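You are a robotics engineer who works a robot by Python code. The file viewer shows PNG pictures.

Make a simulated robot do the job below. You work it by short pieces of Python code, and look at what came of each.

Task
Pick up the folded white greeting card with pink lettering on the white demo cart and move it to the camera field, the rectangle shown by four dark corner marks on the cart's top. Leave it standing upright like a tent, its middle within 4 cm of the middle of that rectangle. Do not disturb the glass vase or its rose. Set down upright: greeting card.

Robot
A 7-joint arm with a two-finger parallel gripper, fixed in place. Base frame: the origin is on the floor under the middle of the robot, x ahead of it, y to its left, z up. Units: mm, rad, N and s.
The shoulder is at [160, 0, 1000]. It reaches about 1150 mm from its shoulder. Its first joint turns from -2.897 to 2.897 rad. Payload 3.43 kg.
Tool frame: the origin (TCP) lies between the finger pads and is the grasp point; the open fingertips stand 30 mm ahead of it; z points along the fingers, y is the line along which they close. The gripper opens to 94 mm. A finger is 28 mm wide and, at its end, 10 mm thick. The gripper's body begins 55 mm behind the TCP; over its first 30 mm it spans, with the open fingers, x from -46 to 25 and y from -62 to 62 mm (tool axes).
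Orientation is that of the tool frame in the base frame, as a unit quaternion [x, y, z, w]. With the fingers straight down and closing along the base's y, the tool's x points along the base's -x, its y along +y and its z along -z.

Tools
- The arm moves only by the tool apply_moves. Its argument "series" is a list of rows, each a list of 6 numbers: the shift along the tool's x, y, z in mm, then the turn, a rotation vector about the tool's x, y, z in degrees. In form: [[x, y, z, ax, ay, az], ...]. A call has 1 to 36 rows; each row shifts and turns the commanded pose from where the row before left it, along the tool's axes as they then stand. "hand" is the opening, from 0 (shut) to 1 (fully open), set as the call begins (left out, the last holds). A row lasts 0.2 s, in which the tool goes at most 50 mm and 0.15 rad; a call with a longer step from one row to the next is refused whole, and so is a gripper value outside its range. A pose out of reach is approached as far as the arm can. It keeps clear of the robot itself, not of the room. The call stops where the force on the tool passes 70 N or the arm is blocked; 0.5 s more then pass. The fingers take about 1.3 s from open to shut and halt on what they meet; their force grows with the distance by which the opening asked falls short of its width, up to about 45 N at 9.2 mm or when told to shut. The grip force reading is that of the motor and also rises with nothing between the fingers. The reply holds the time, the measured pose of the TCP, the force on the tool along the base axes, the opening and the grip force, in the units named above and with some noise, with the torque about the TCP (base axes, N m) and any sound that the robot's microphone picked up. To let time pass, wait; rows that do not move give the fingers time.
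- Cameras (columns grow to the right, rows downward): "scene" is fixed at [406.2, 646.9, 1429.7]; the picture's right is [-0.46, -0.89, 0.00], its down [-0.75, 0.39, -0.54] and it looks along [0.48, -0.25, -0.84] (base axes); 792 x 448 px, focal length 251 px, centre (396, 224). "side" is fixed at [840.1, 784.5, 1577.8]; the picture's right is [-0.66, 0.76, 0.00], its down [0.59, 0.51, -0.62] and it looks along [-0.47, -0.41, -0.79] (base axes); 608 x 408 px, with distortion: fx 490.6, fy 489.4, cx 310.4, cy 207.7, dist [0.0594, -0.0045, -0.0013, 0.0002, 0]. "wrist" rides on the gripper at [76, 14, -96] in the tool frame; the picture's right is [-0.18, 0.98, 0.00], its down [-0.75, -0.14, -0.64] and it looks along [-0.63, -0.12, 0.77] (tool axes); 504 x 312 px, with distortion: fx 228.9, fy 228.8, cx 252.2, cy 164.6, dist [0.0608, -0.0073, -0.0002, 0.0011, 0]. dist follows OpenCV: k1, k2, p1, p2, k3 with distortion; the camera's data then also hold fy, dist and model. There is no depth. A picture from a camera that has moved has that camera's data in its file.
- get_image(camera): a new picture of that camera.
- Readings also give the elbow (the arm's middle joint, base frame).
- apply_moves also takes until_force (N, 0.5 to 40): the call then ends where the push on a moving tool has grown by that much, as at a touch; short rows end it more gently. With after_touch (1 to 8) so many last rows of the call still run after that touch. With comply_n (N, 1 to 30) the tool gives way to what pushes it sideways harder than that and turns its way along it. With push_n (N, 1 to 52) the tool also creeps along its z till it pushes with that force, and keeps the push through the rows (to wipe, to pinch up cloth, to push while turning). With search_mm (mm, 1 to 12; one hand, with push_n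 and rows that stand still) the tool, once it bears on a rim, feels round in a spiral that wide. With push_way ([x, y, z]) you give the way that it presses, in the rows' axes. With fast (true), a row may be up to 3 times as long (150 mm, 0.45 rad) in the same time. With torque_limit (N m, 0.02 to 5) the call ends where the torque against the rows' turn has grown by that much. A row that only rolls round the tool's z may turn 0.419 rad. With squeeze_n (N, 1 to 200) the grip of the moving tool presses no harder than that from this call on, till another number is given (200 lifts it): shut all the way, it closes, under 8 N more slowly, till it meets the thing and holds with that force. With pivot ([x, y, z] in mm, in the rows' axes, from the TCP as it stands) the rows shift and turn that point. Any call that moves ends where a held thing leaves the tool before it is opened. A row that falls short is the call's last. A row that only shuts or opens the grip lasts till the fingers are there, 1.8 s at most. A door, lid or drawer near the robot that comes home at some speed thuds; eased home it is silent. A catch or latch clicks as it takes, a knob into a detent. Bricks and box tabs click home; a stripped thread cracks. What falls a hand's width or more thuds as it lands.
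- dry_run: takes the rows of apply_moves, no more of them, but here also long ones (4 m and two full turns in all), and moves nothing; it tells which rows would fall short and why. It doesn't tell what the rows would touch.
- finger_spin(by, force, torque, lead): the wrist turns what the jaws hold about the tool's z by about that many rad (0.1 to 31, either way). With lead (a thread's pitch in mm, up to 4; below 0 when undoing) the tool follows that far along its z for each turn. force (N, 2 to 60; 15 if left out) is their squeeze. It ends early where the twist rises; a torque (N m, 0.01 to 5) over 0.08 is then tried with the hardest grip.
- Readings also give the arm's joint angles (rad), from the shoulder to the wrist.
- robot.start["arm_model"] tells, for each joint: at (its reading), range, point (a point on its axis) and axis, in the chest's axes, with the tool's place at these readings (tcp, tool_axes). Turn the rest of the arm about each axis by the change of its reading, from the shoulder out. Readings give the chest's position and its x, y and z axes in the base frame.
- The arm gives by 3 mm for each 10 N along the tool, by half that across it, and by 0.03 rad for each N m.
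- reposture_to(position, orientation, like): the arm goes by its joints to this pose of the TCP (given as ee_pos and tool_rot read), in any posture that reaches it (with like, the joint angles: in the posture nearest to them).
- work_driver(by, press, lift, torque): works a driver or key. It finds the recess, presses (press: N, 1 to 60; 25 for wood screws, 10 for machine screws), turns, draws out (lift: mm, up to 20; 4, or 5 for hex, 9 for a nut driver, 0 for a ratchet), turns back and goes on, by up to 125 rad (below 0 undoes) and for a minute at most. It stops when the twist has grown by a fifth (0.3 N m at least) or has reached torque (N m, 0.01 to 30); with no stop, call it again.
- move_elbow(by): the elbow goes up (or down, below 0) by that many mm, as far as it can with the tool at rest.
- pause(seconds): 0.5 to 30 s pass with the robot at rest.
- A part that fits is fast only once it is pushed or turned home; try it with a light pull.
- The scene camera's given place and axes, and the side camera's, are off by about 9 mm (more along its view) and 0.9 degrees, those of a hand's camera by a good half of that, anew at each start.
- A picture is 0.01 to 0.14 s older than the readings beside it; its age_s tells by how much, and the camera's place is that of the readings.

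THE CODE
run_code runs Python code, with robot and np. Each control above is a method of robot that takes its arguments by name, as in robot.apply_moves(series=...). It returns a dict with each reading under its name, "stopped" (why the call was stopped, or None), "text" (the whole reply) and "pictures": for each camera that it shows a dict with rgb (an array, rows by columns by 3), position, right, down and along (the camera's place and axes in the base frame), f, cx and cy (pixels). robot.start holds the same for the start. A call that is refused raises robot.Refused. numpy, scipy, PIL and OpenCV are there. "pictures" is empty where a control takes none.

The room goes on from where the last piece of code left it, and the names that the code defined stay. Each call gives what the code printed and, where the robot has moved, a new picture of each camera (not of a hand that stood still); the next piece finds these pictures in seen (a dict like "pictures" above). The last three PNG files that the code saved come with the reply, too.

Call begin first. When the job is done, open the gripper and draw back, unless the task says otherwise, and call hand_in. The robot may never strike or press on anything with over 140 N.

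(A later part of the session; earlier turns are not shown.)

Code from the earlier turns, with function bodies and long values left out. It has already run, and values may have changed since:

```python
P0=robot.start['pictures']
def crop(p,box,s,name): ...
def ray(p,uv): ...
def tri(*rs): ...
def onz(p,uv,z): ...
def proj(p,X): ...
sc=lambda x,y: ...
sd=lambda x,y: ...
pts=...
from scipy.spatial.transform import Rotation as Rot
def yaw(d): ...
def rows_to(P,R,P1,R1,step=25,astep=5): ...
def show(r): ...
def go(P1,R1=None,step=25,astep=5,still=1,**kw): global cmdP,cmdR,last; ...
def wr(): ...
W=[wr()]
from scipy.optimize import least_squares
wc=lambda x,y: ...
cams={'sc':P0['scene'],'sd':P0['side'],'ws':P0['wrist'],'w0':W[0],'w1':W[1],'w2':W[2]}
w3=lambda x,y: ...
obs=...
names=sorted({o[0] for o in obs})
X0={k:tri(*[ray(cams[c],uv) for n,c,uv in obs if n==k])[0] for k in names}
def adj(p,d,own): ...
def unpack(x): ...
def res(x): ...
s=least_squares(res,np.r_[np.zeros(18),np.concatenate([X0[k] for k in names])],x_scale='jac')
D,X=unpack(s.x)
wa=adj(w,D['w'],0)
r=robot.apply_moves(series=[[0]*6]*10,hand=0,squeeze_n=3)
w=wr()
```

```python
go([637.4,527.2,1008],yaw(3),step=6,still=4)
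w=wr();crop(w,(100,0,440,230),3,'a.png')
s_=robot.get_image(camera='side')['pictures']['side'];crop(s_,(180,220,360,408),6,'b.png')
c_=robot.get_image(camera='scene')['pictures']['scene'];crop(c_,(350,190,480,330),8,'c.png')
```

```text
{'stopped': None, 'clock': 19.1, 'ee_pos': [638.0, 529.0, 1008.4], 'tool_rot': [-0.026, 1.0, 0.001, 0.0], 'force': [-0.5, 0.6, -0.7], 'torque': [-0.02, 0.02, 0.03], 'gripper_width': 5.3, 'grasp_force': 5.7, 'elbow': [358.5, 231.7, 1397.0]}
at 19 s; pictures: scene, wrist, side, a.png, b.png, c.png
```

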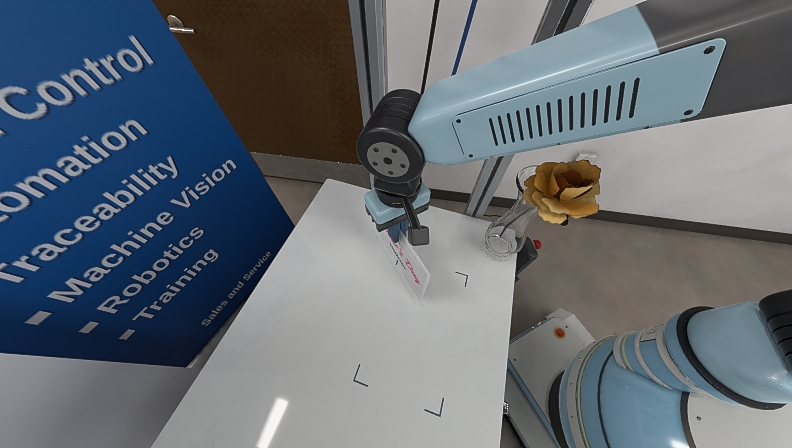

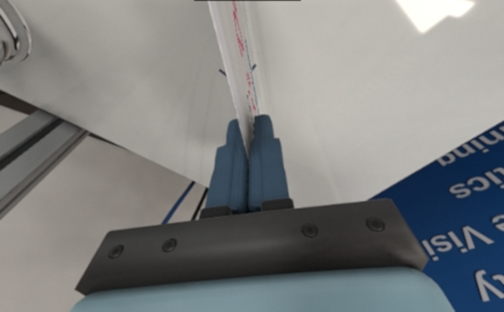

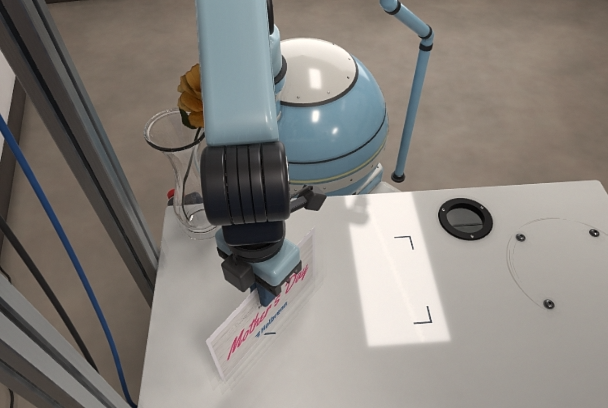

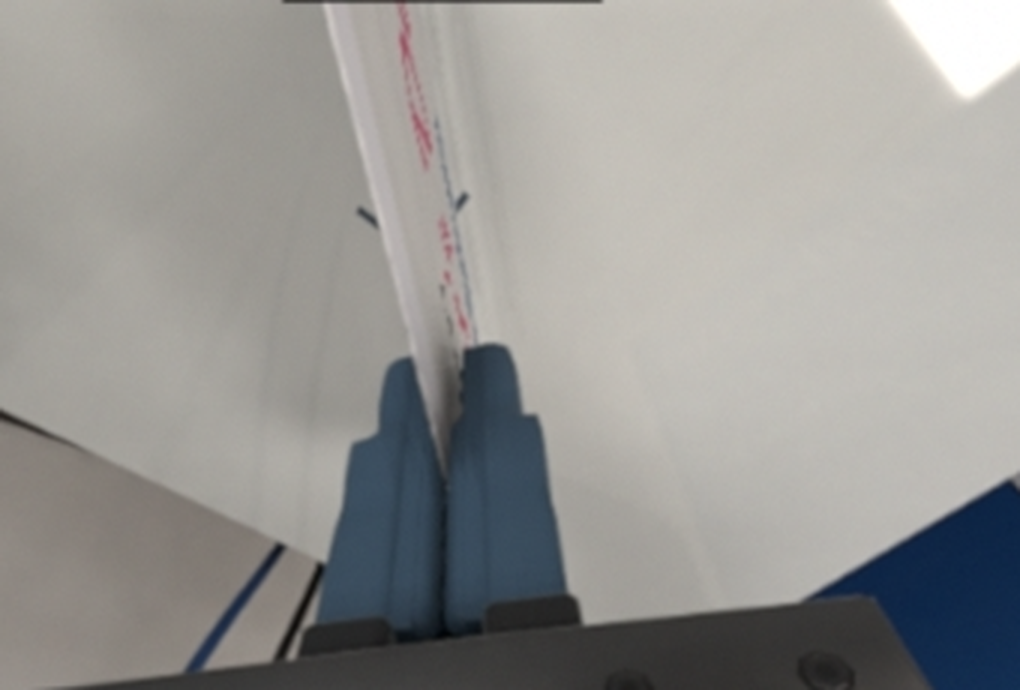

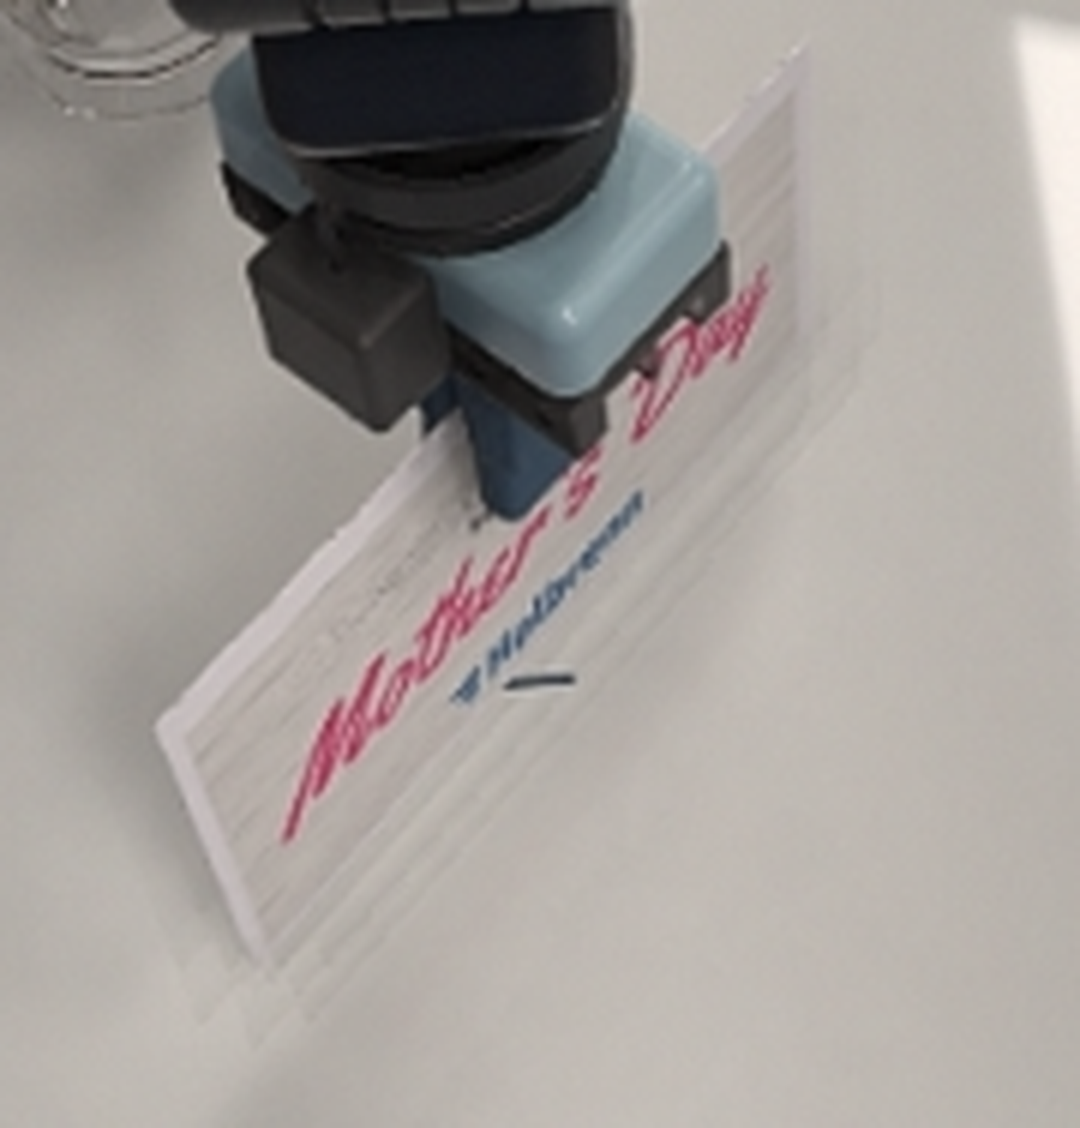

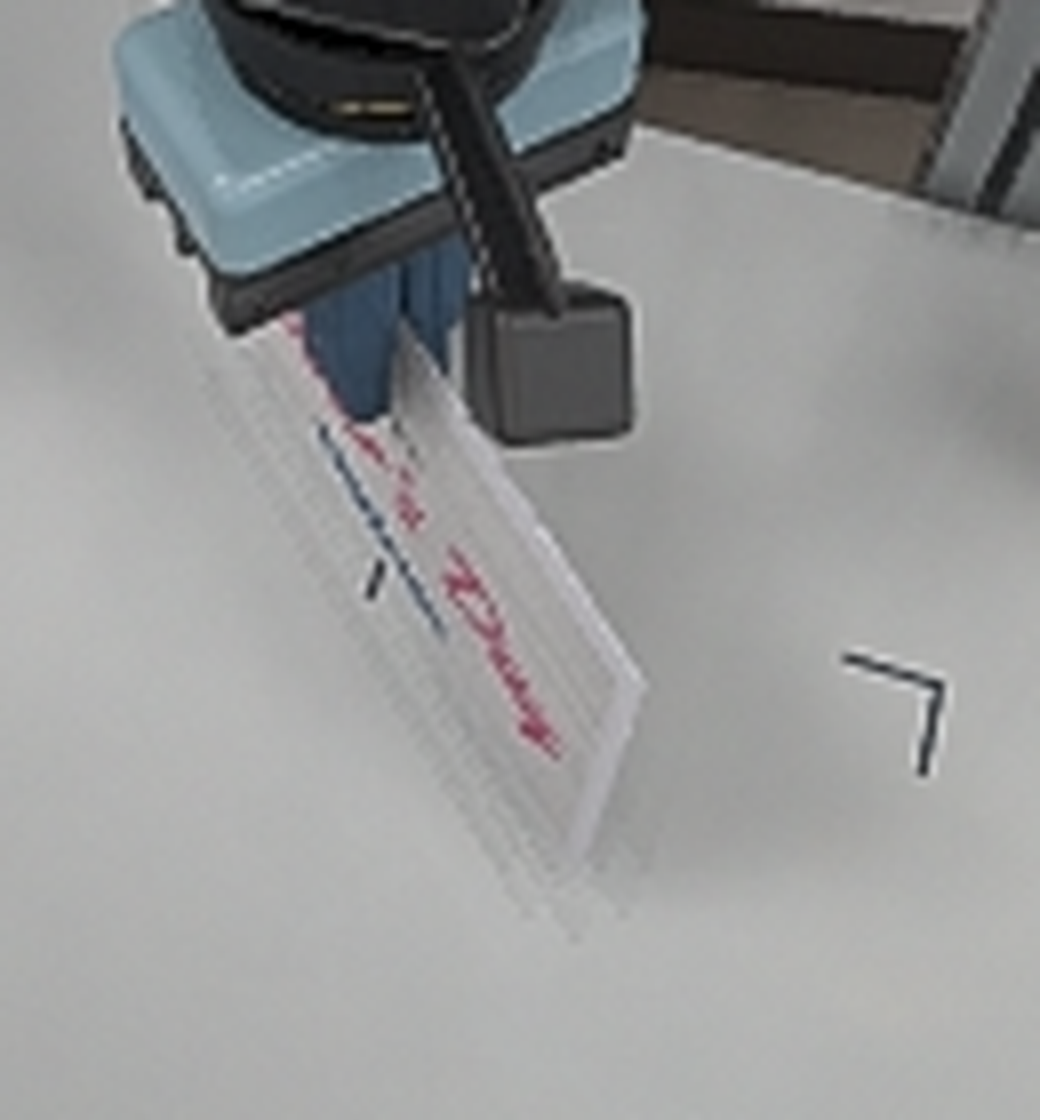

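```python
C=(X['m1']+X['m3'])/2
go([C[0],C[1],1010],yaw(-45),step=10,astep=3,still=3)
go([C[0],C[1],986],yaw(-45),step=5,still=5)
print(last['text'])
w=wr();crop(w,(100,0,440,230),3,'a.png')
s_=robot.get_image(camera='side')['pictures']['side'];crop(s_,(230,150,460,350),5,'b.png')
```

```text
{'stopped': None, 'clock': 23.2, 'ee_pos': [496.3, 552.1, 1011.3], 'tool_rot': [0.38, 0.925, 0.001, -0.001], 'force': [-0.9, 0.5, 0.2], 'torque': [0.01, 0.02, -0.06], 'gripper_width': 0.0, 'grasp_force': 35.5, 'elbow': [269.6, 234.7, 1427.7]}
{'stopped': None, 'clock': 25.3, 'ee_pos': [496.1, 553.8, 1004.4], 'tool_rot': [0.38, 0.925, 0.004, -0.002], 'force': [-1.5, -0.1, 40.7], 'torque': [-0.13, 0.13, 0.0], 'gripper_width': 0.0, 'grasp_force': 35.8, 'elbow': [269.7, 238.1, 1427.5]}
clock: 25.3
ee_pos: [496.1, 553.8, 1004.4]
tool_rot: [0.38, 0.925, 0.004, -0.002]
force: [-1.5, -0.1, 40.7]
mean force: [-0.96, -0.37, 40.23]
torque: [-0.13, 0.13, 0.0]
gripper_width: 0.0
grasp_force: 35.8
joint angles: [-1.169, 0.468, -0.195, 1.717, 0.113, 0.96, 1.709]
elbow: [269.7, 238.1, 1427.5]
joints allow a turn about the tool's z of: [2.094, -5.76]
chest position: [159.8, -1.8, 999.1]
chest axes: [[1.0, 0.0, 0.0005], [0.0, 1.0, 0.0007], [-0.0005, -0.0007, 1.0]]
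at 25 s; pictures: scene, wrist, side, a.png, b.png
```

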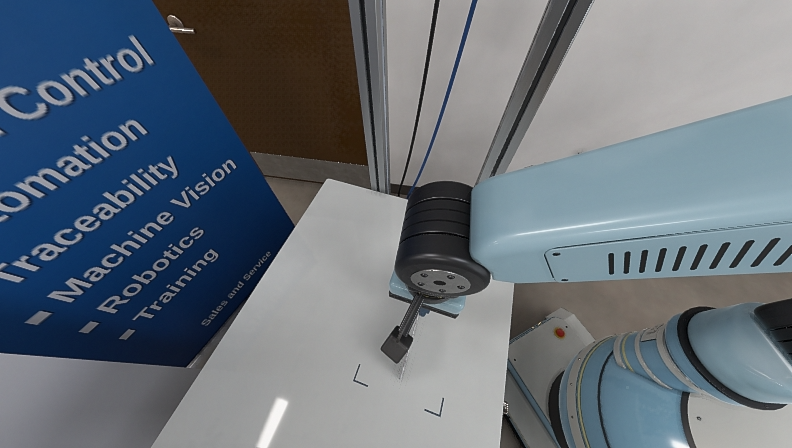

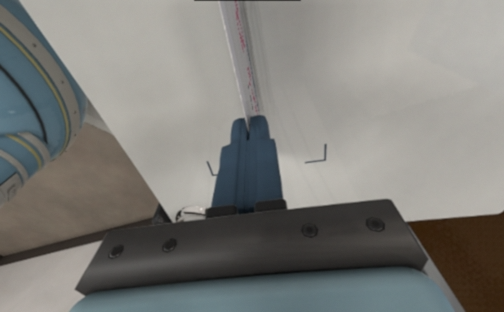

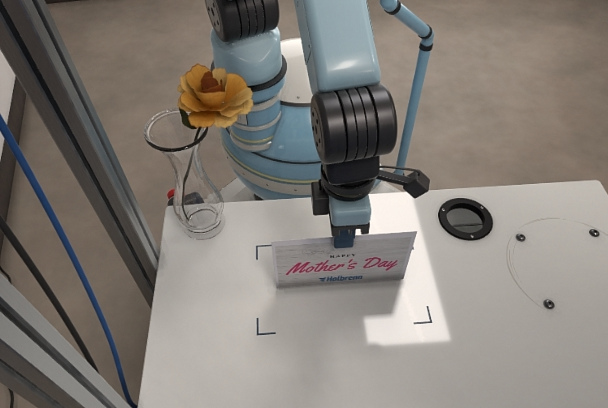

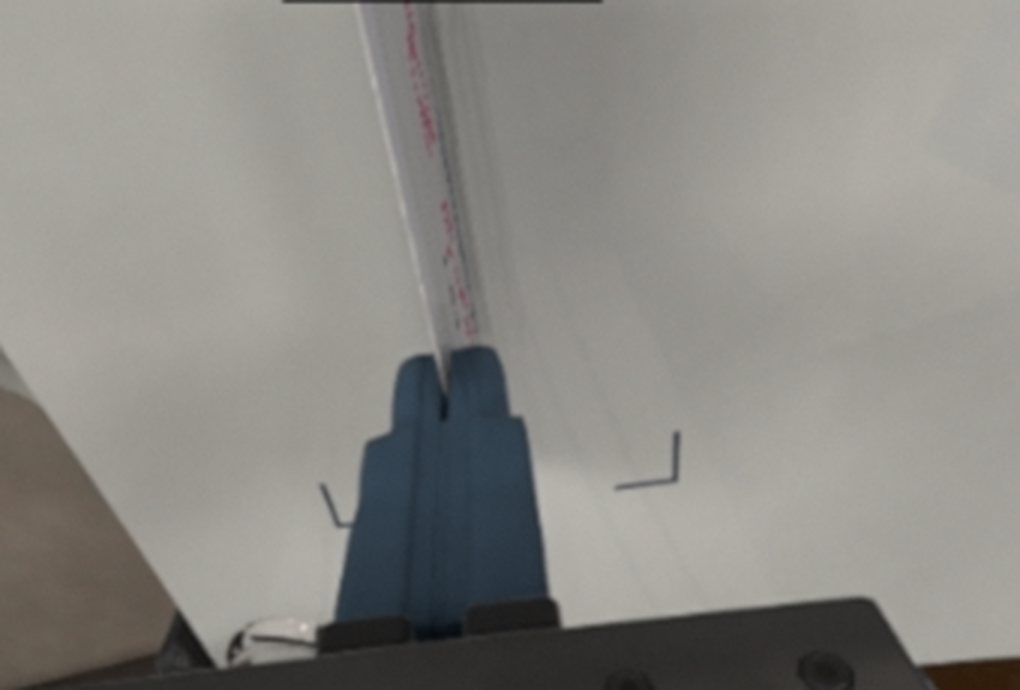

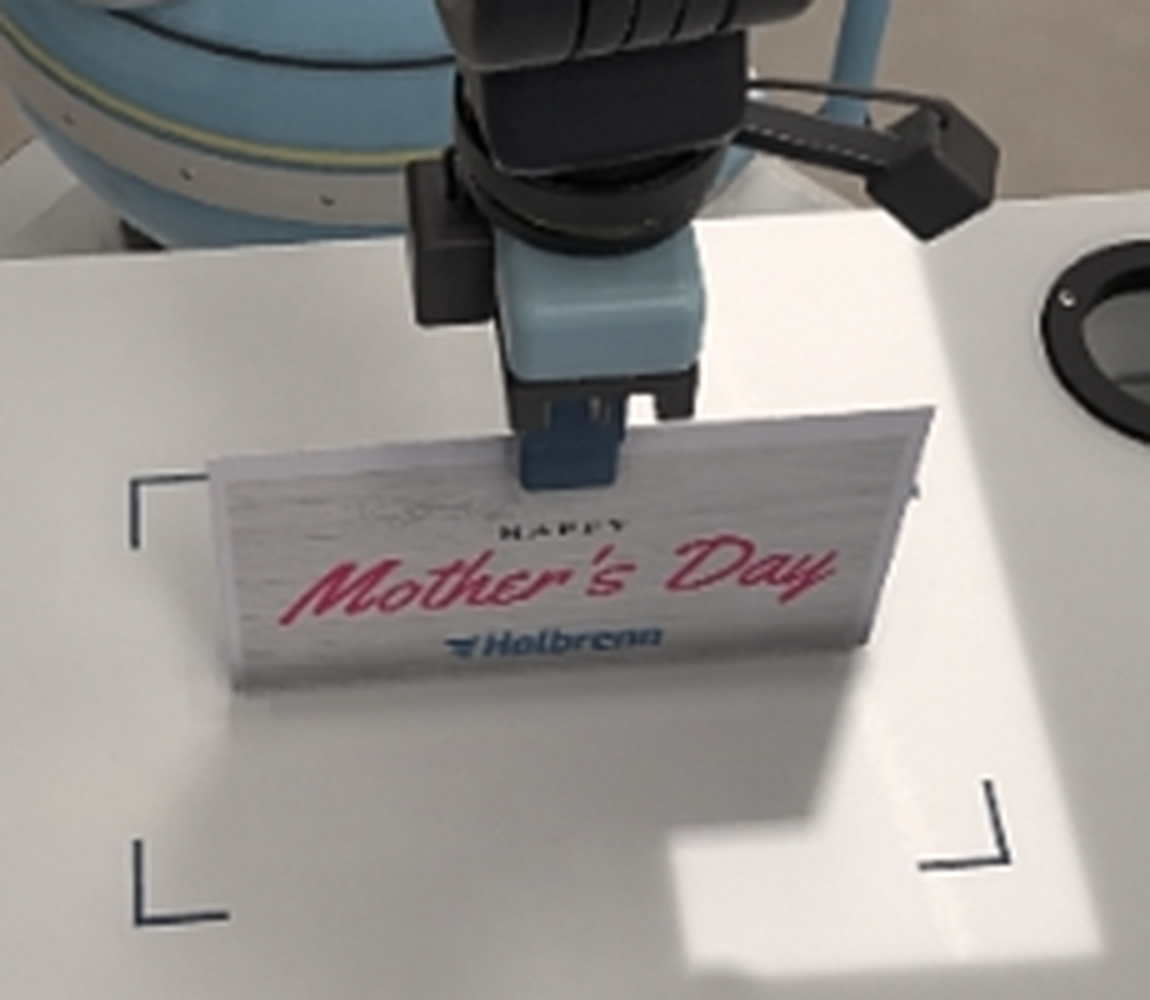

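```python
go([C[0],C[1],1000],yaw(-45),step=7,still=3)
go([C[0],C[1],1003],yaw(-45),step=7,still=4)
print(last['text'])
w=wr();crop(w,(100,0,440,230),3,'a.png')
s_=robot.get_image(camera='side')['pictures']['side'];crop(s_,(230,150,460,350),5,'b.png')
c_=robot.get_image(camera='scene')['pictures']['scene'];crop(c_,(340,280,480,420),8,'c.png')
```

```text
{'stopped': None, 'clock': 26.4, 'ee_pos': [496.0, 553.7, 1004.6], 'tool_rot': [0.379, 0.925, 0.002, -0.002], 'force': [1.8, -2.3, 9.7], 'torque': [-0.02, 0.04, -0.05], 'gripper_width': 0.0, 'grasp_force': 35.5, 'elbow': [269.7, 238.1, 1427.5]}
{'stopped': None, 'clock': 27.5, 'ee_pos': [495.7, 554.0, 1004.6], 'tool_rot': [0.379, 0.925, 0.002, -0.002], 'force': [0.6, -1.3, 2.9], 'torque': [0.03, 0.03, 0.03], 'gripper_width': 0.0, 'grasp_force': 35.6, 'elbow': [269.7, 238.1, 1427.5]}
clock: 27.5
ee_pos: [495.7, 554.0, 1004.6]
tool_rot: [0.379, 0.925, 0.002, -0.002]
force: [0.6, -1.3, 2.9]
mean force: [1.23, -0.87, 2.74]
torque: [0.03, 0.03, 0.03]
gripper_width: 0.0
grasp_force: 35.6
joint angles: [-1.171, 0.466, -0.195, 1.717, 0.112, 0.965, 1.71]
elbow: [269.7, 238.1, 1427.5]
joints allow a turn about the tool's z of: [2.094, -5.76]
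chest position: [160.8, -0.5, 999.1]
chest axes: [[1.0, 0.0, -0.0004], [0.0, 1.0, 0.0], [0.0004, 0.0, 1.0]]
at 28 s; pictures: scene, wrist, side, a.png, b.png, c.png
```

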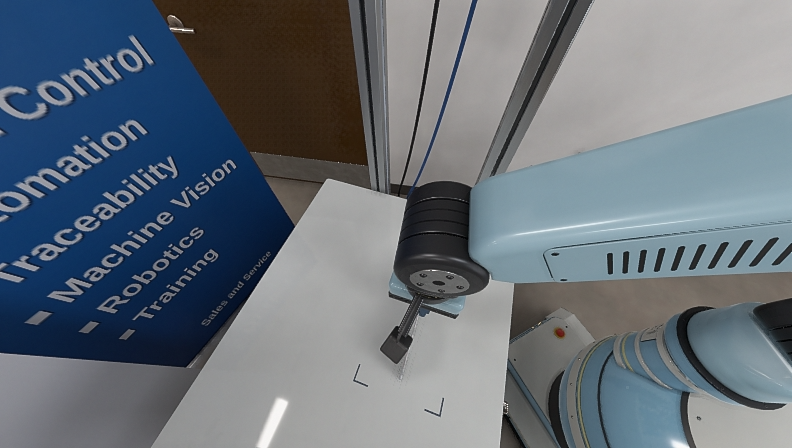

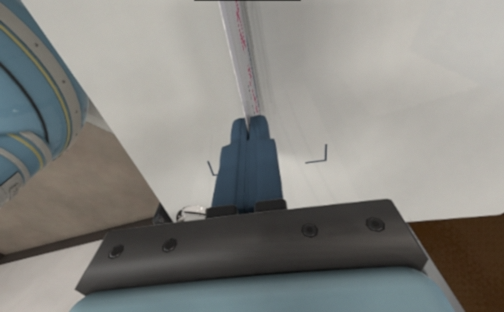

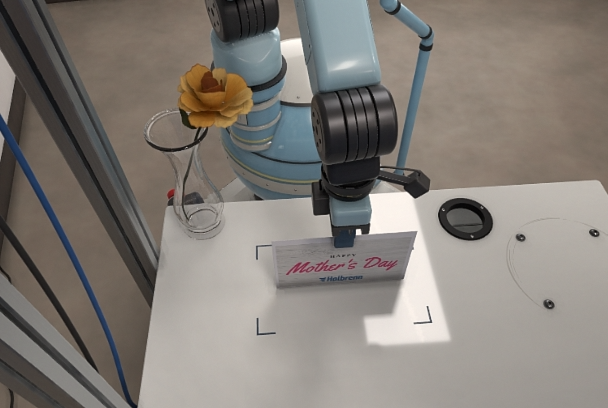

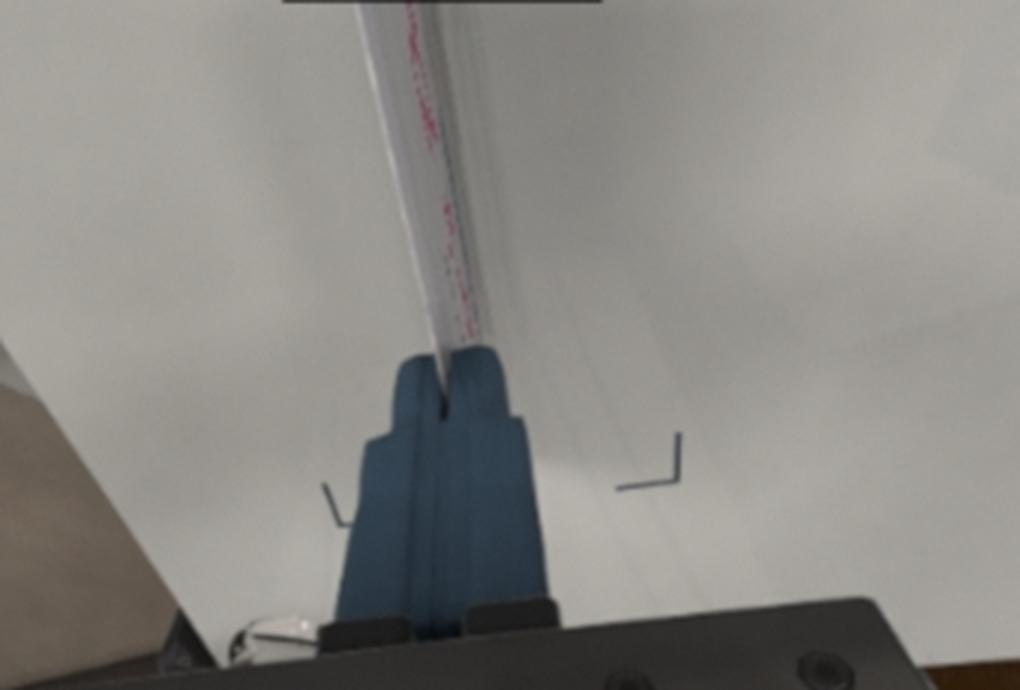

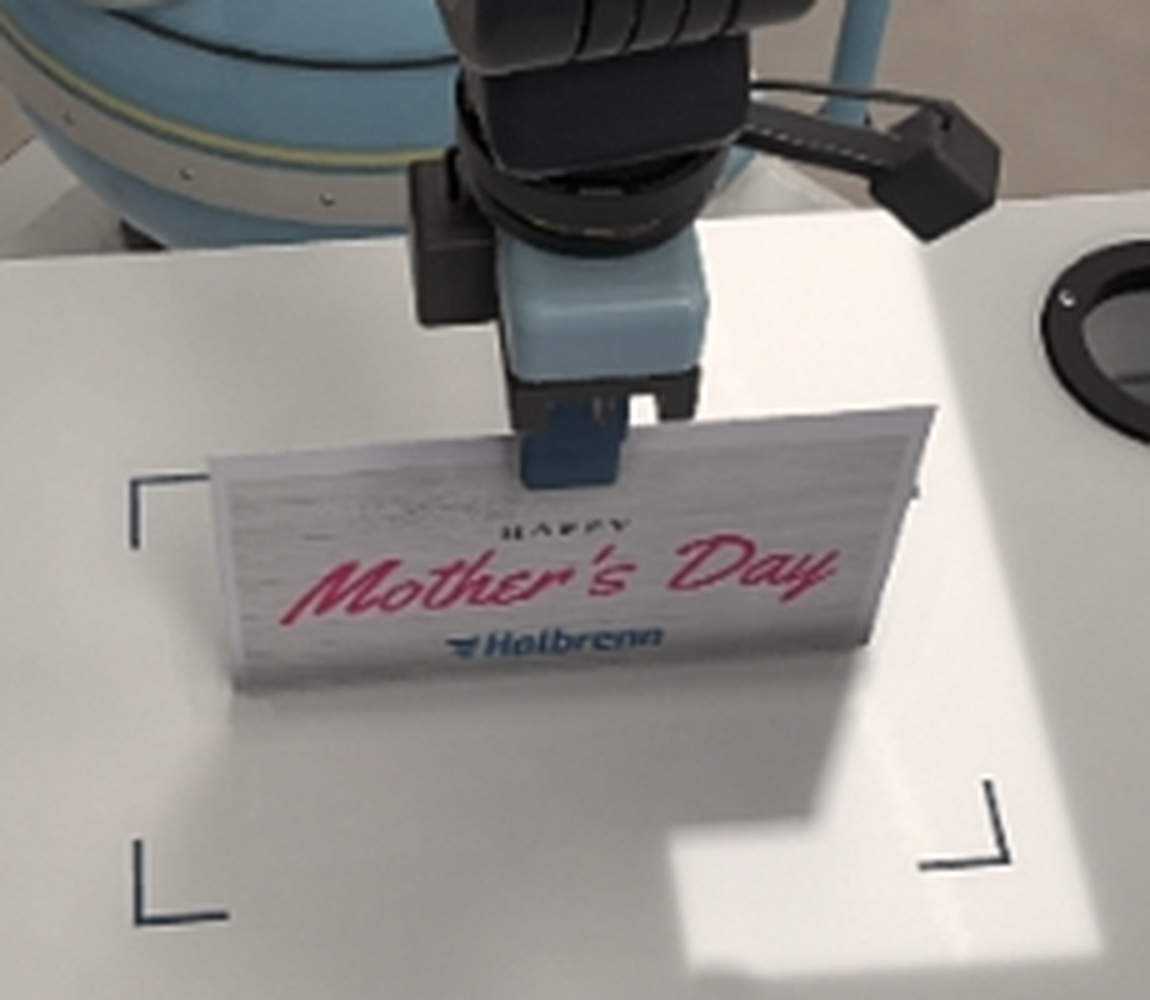

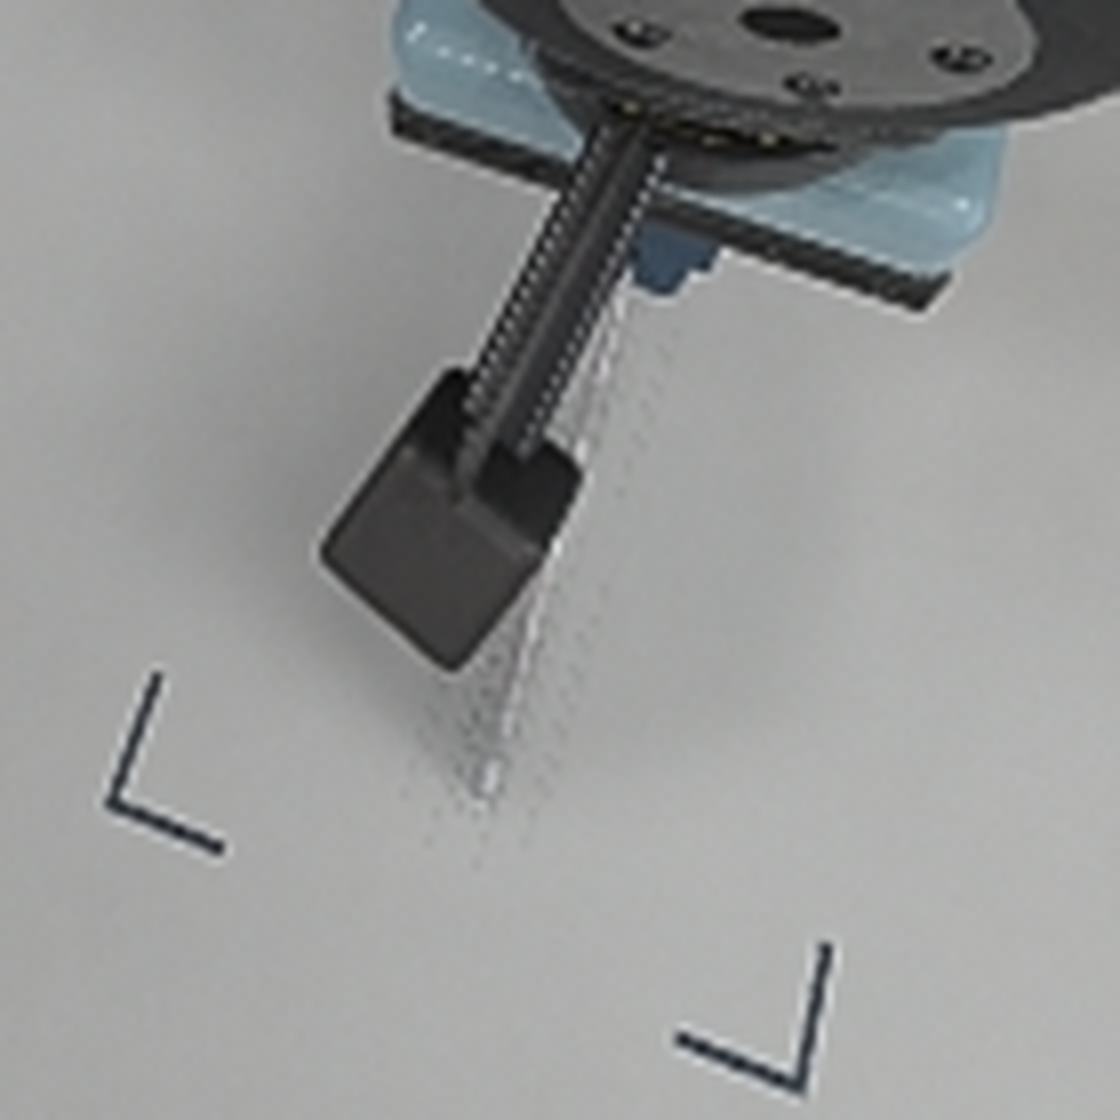

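```python
def look():
    w=wr();crop(w,(100,0,440,230),3,'a.png')
    s_=robot.get_image(camera='side')['pictures']['side'];crop(s_,(230,150,460,350),5,'b.png')
    c_=robot.get_image(camera='scene')['pictures']['scene'];crop(c_,(340,280,480,420),8,'c.png')
    return w,s_,c_
r=robot.apply_moves(series=[[0]*6]*8,hand=0.075);print(r['text'])
L=look()
```

```text
clock: 29.7
ee_pos: [495.6, 553.8, 1004.0]
tool_rot: [0.383, 0.924, 0.002, -0.002]
force: [0.0, -0.1, 0.2]
mean force: [0.13, 0.12, 0.22]
torque: [0.0, 0.01, -0.04]
gripper_width: 6.2
grasp_force: 0.1
joint angles: [-1.171, 0.466, -0.197, 1.719, 0.113, 0.963, 1.717]
elbow: [273.1, 239.6, 1426.2]
joints allow a turn about the tool's z of: [2.094, -5.76]
chest position: [160.9, -0.4, 999.1]
chest axes: [[1.0, 0.0, -0.0005], [0.0, 1.0, -0.0001], [0.0005, 0.0001, 1.0]]
at 30 s; pictures: scene, wrist, side, a.png, b.png, c.png
```

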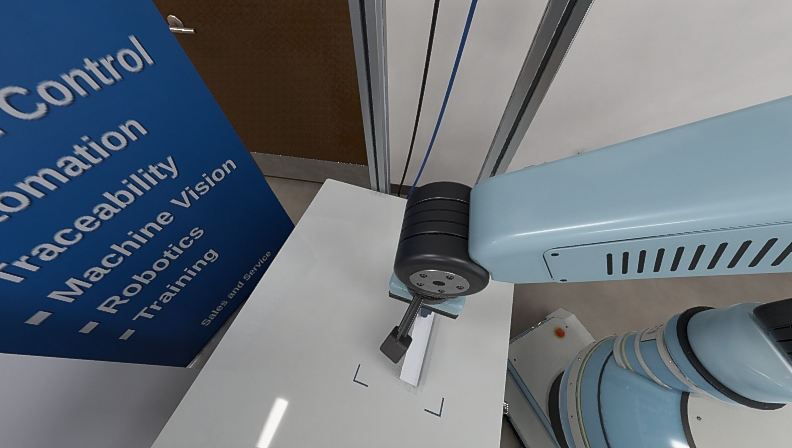

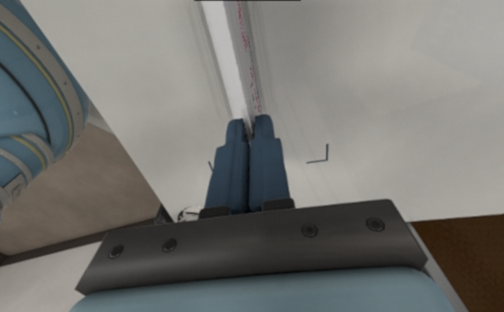

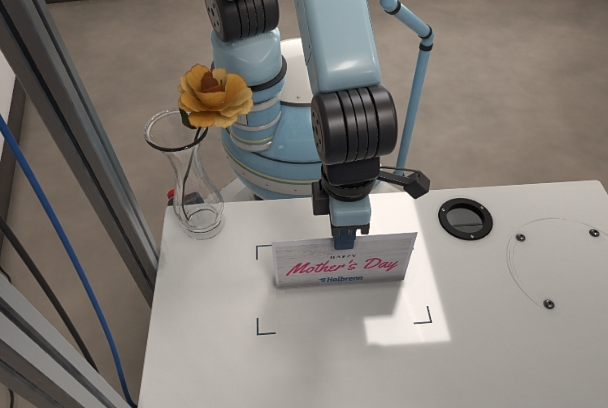

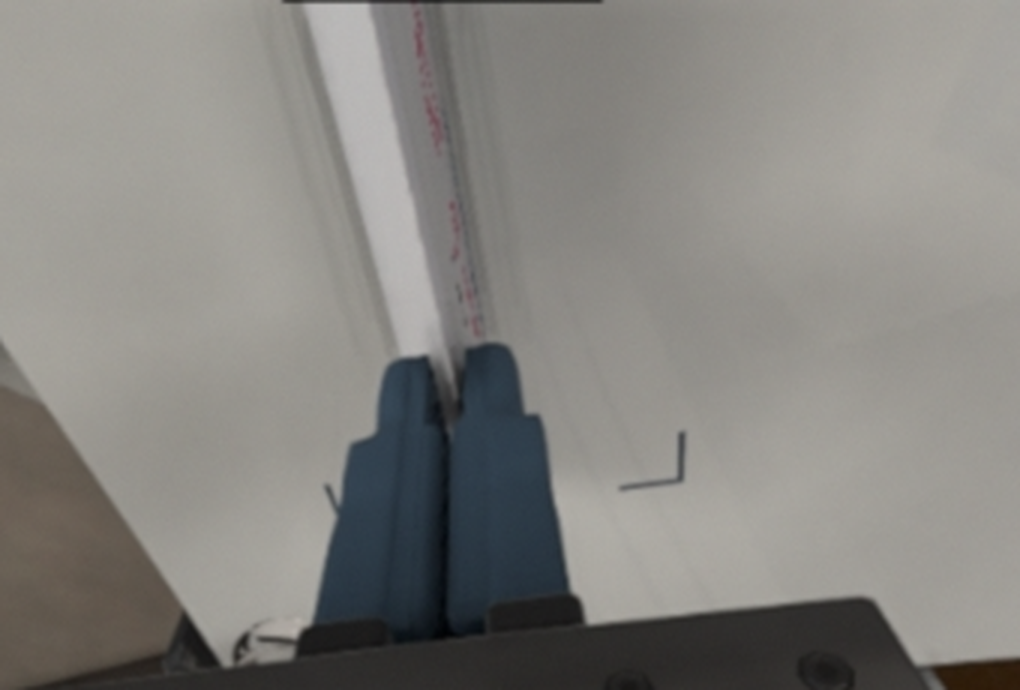

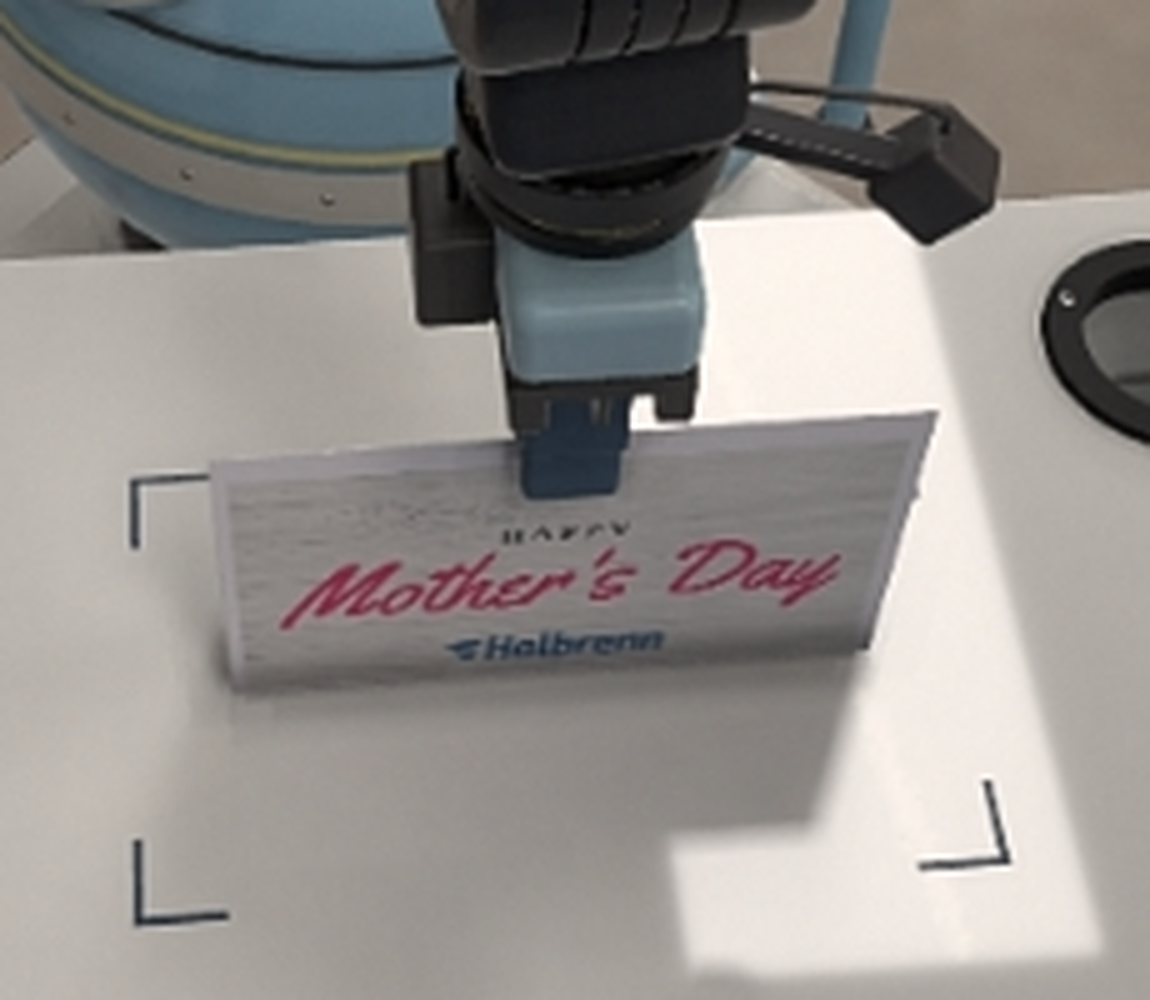

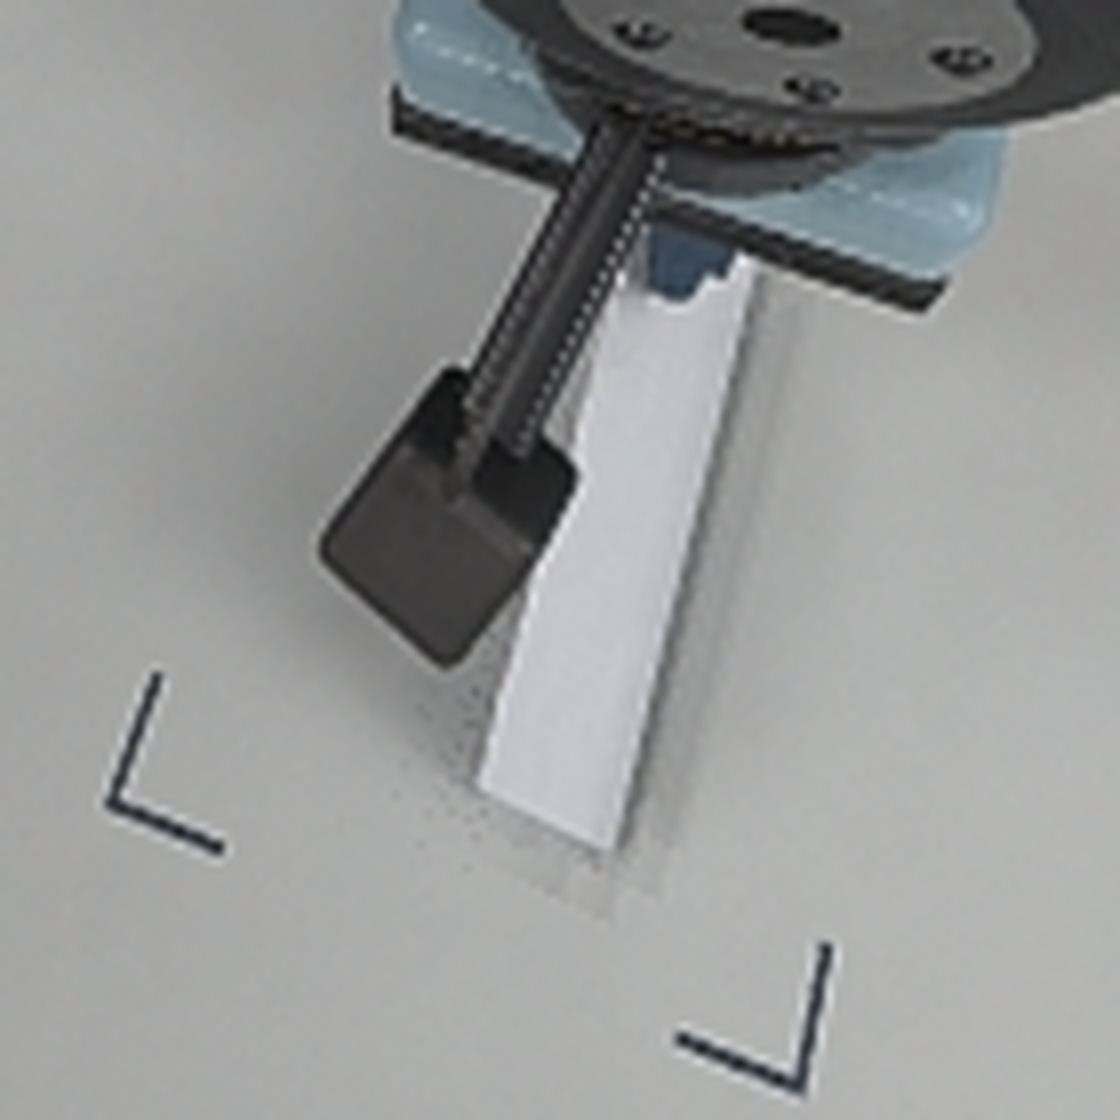

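```python
for h in (0.12,0.17,0.23):
    r=robot.apply_moves(series=[[0]*6]*5,hand=h);show(r)
L=look()
```

```text
{'stopped': None, 'clock': 31.1, 'ee_pos': [495.8, 554.0, 1004.2], 'tool_rot': [0.384, 0.923, 0.001, 0.001], 'force': [-0.1, -0.9, 0.2], 'torque': [0.01, 0.0, -0.02], 'gripper_width': 10.9, 'grasp_force': 0.0, 'elbow': [265.1, 237.6, 1426.0]}
{'stopped': None, 'clock': 32.5, 'ee_pos': [495.8, 553.8, 1004.0], 'tool_rot': [0.384, 0.923, 0.001, 0.001], 'force': [0.4, 1.0, -0.8], 'torque': [-0.03, -0.02, -0.01], 'gripper_width': 16.1, 'grasp_force': 0.0, 'elbow': [271.3, 239.6, 1427.9]}
{'stopped': None, 'clock': 33.9, 'ee_pos': [495.7, 553.5, 1003.6], 'tool_rot': [0.384, 0.923, 0.001, 0.001], 'force': [1.1, -0.1, -0.5], 'torque': [0.02, 0.0, -0.02], 'gripper_width': 21.2, 'grasp_force': 0.1, 'elbow': [269.7, 240.5, 1429.1]}
at 34 s; pictures: scene, wrist, side, a.png, b.png, c.png
```

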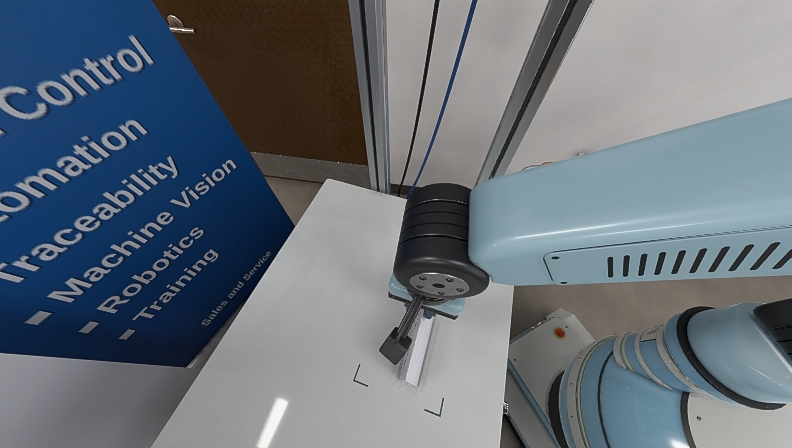

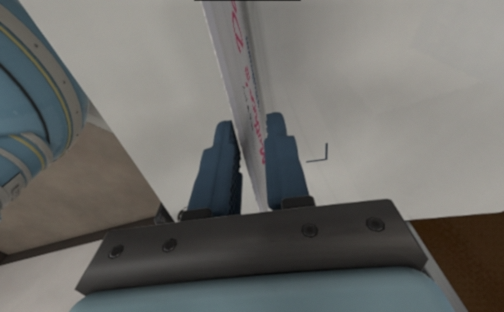

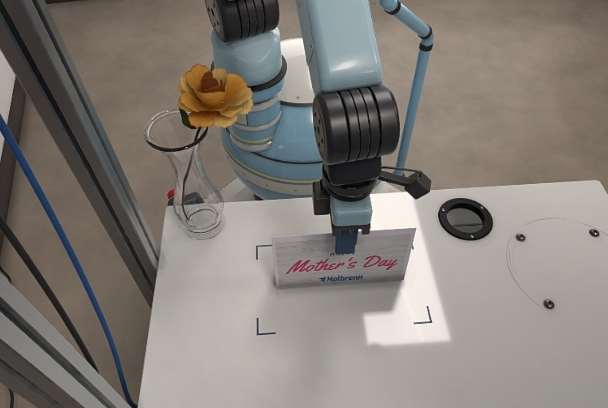

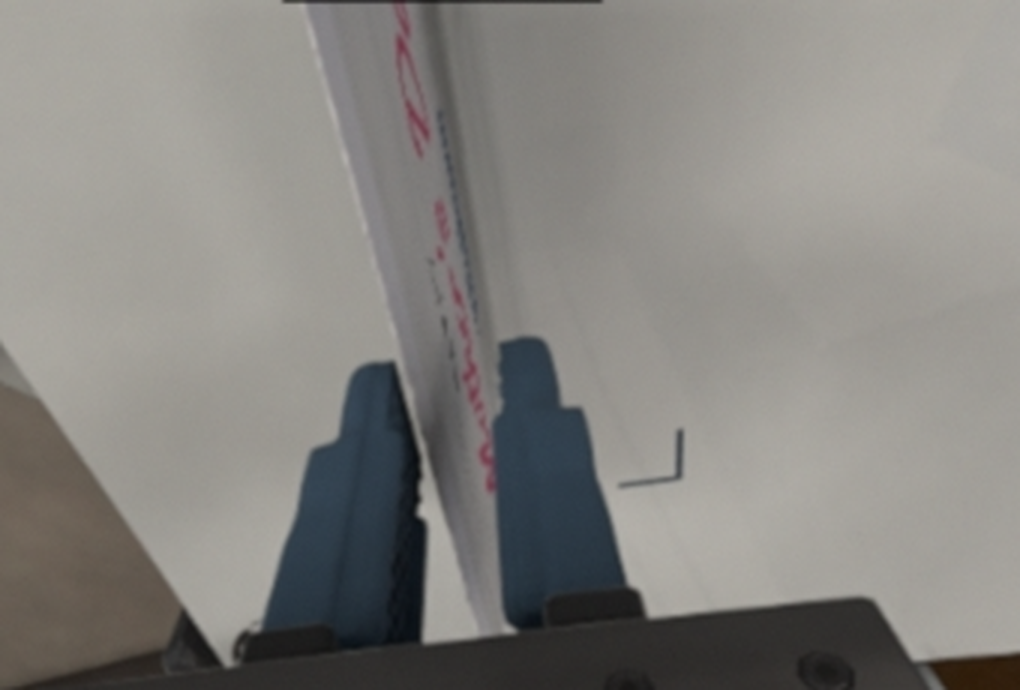

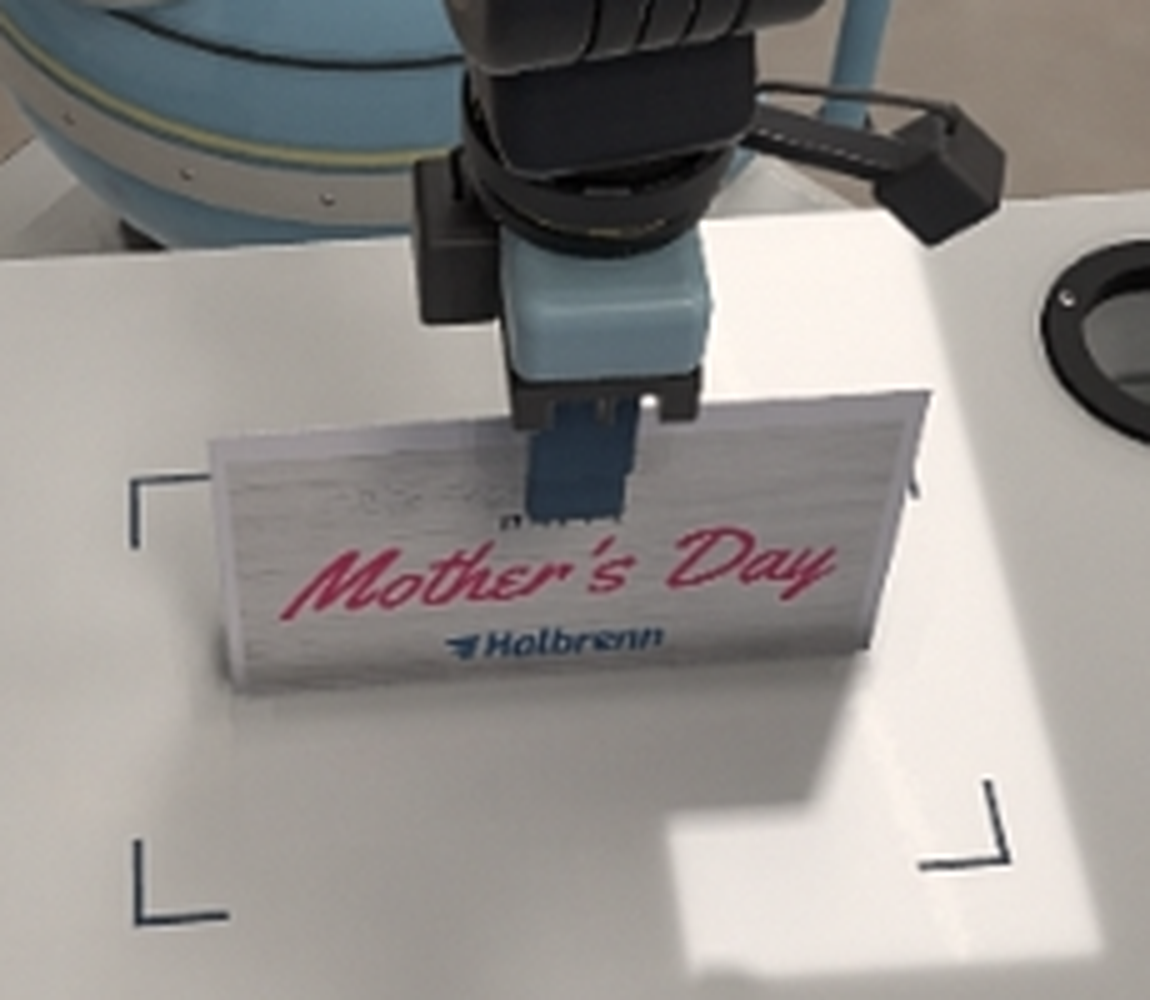

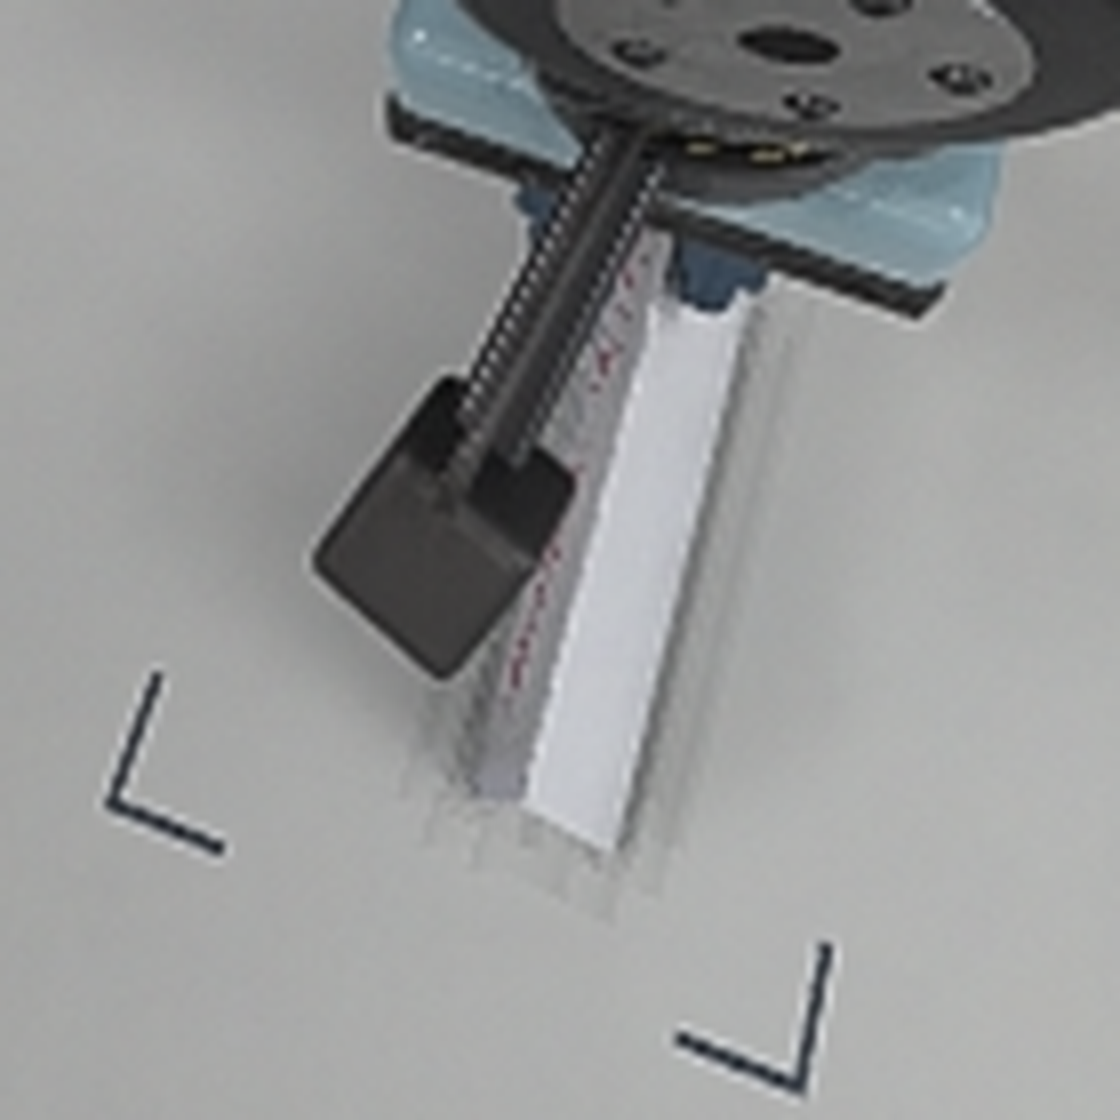

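```python
for h in (0.29,0.35,0.41,0.47,0.53,0.6):
    r=robot.apply_moves(series=[[0]*6]*4,hand=h)
show(r)
L=look()
```

```text
{'stopped': None, 'clock': 41.5, 'ee_pos': [496.0, 553.2, 1002.9], 'tool_rot': [0.384, 0.923, 0.0, 0.0], 'force': [-0.7, 0.6, 0.4], 'torque': [0.01, 0.02, 0.01], 'gripper_width': 56.1, 'grasp_force': 0.1, 'elbow': [267.1, 241.0, 1425.9]}
at 42 s; pictures: scene, wrist, side, a.png, b.png, c.png
```

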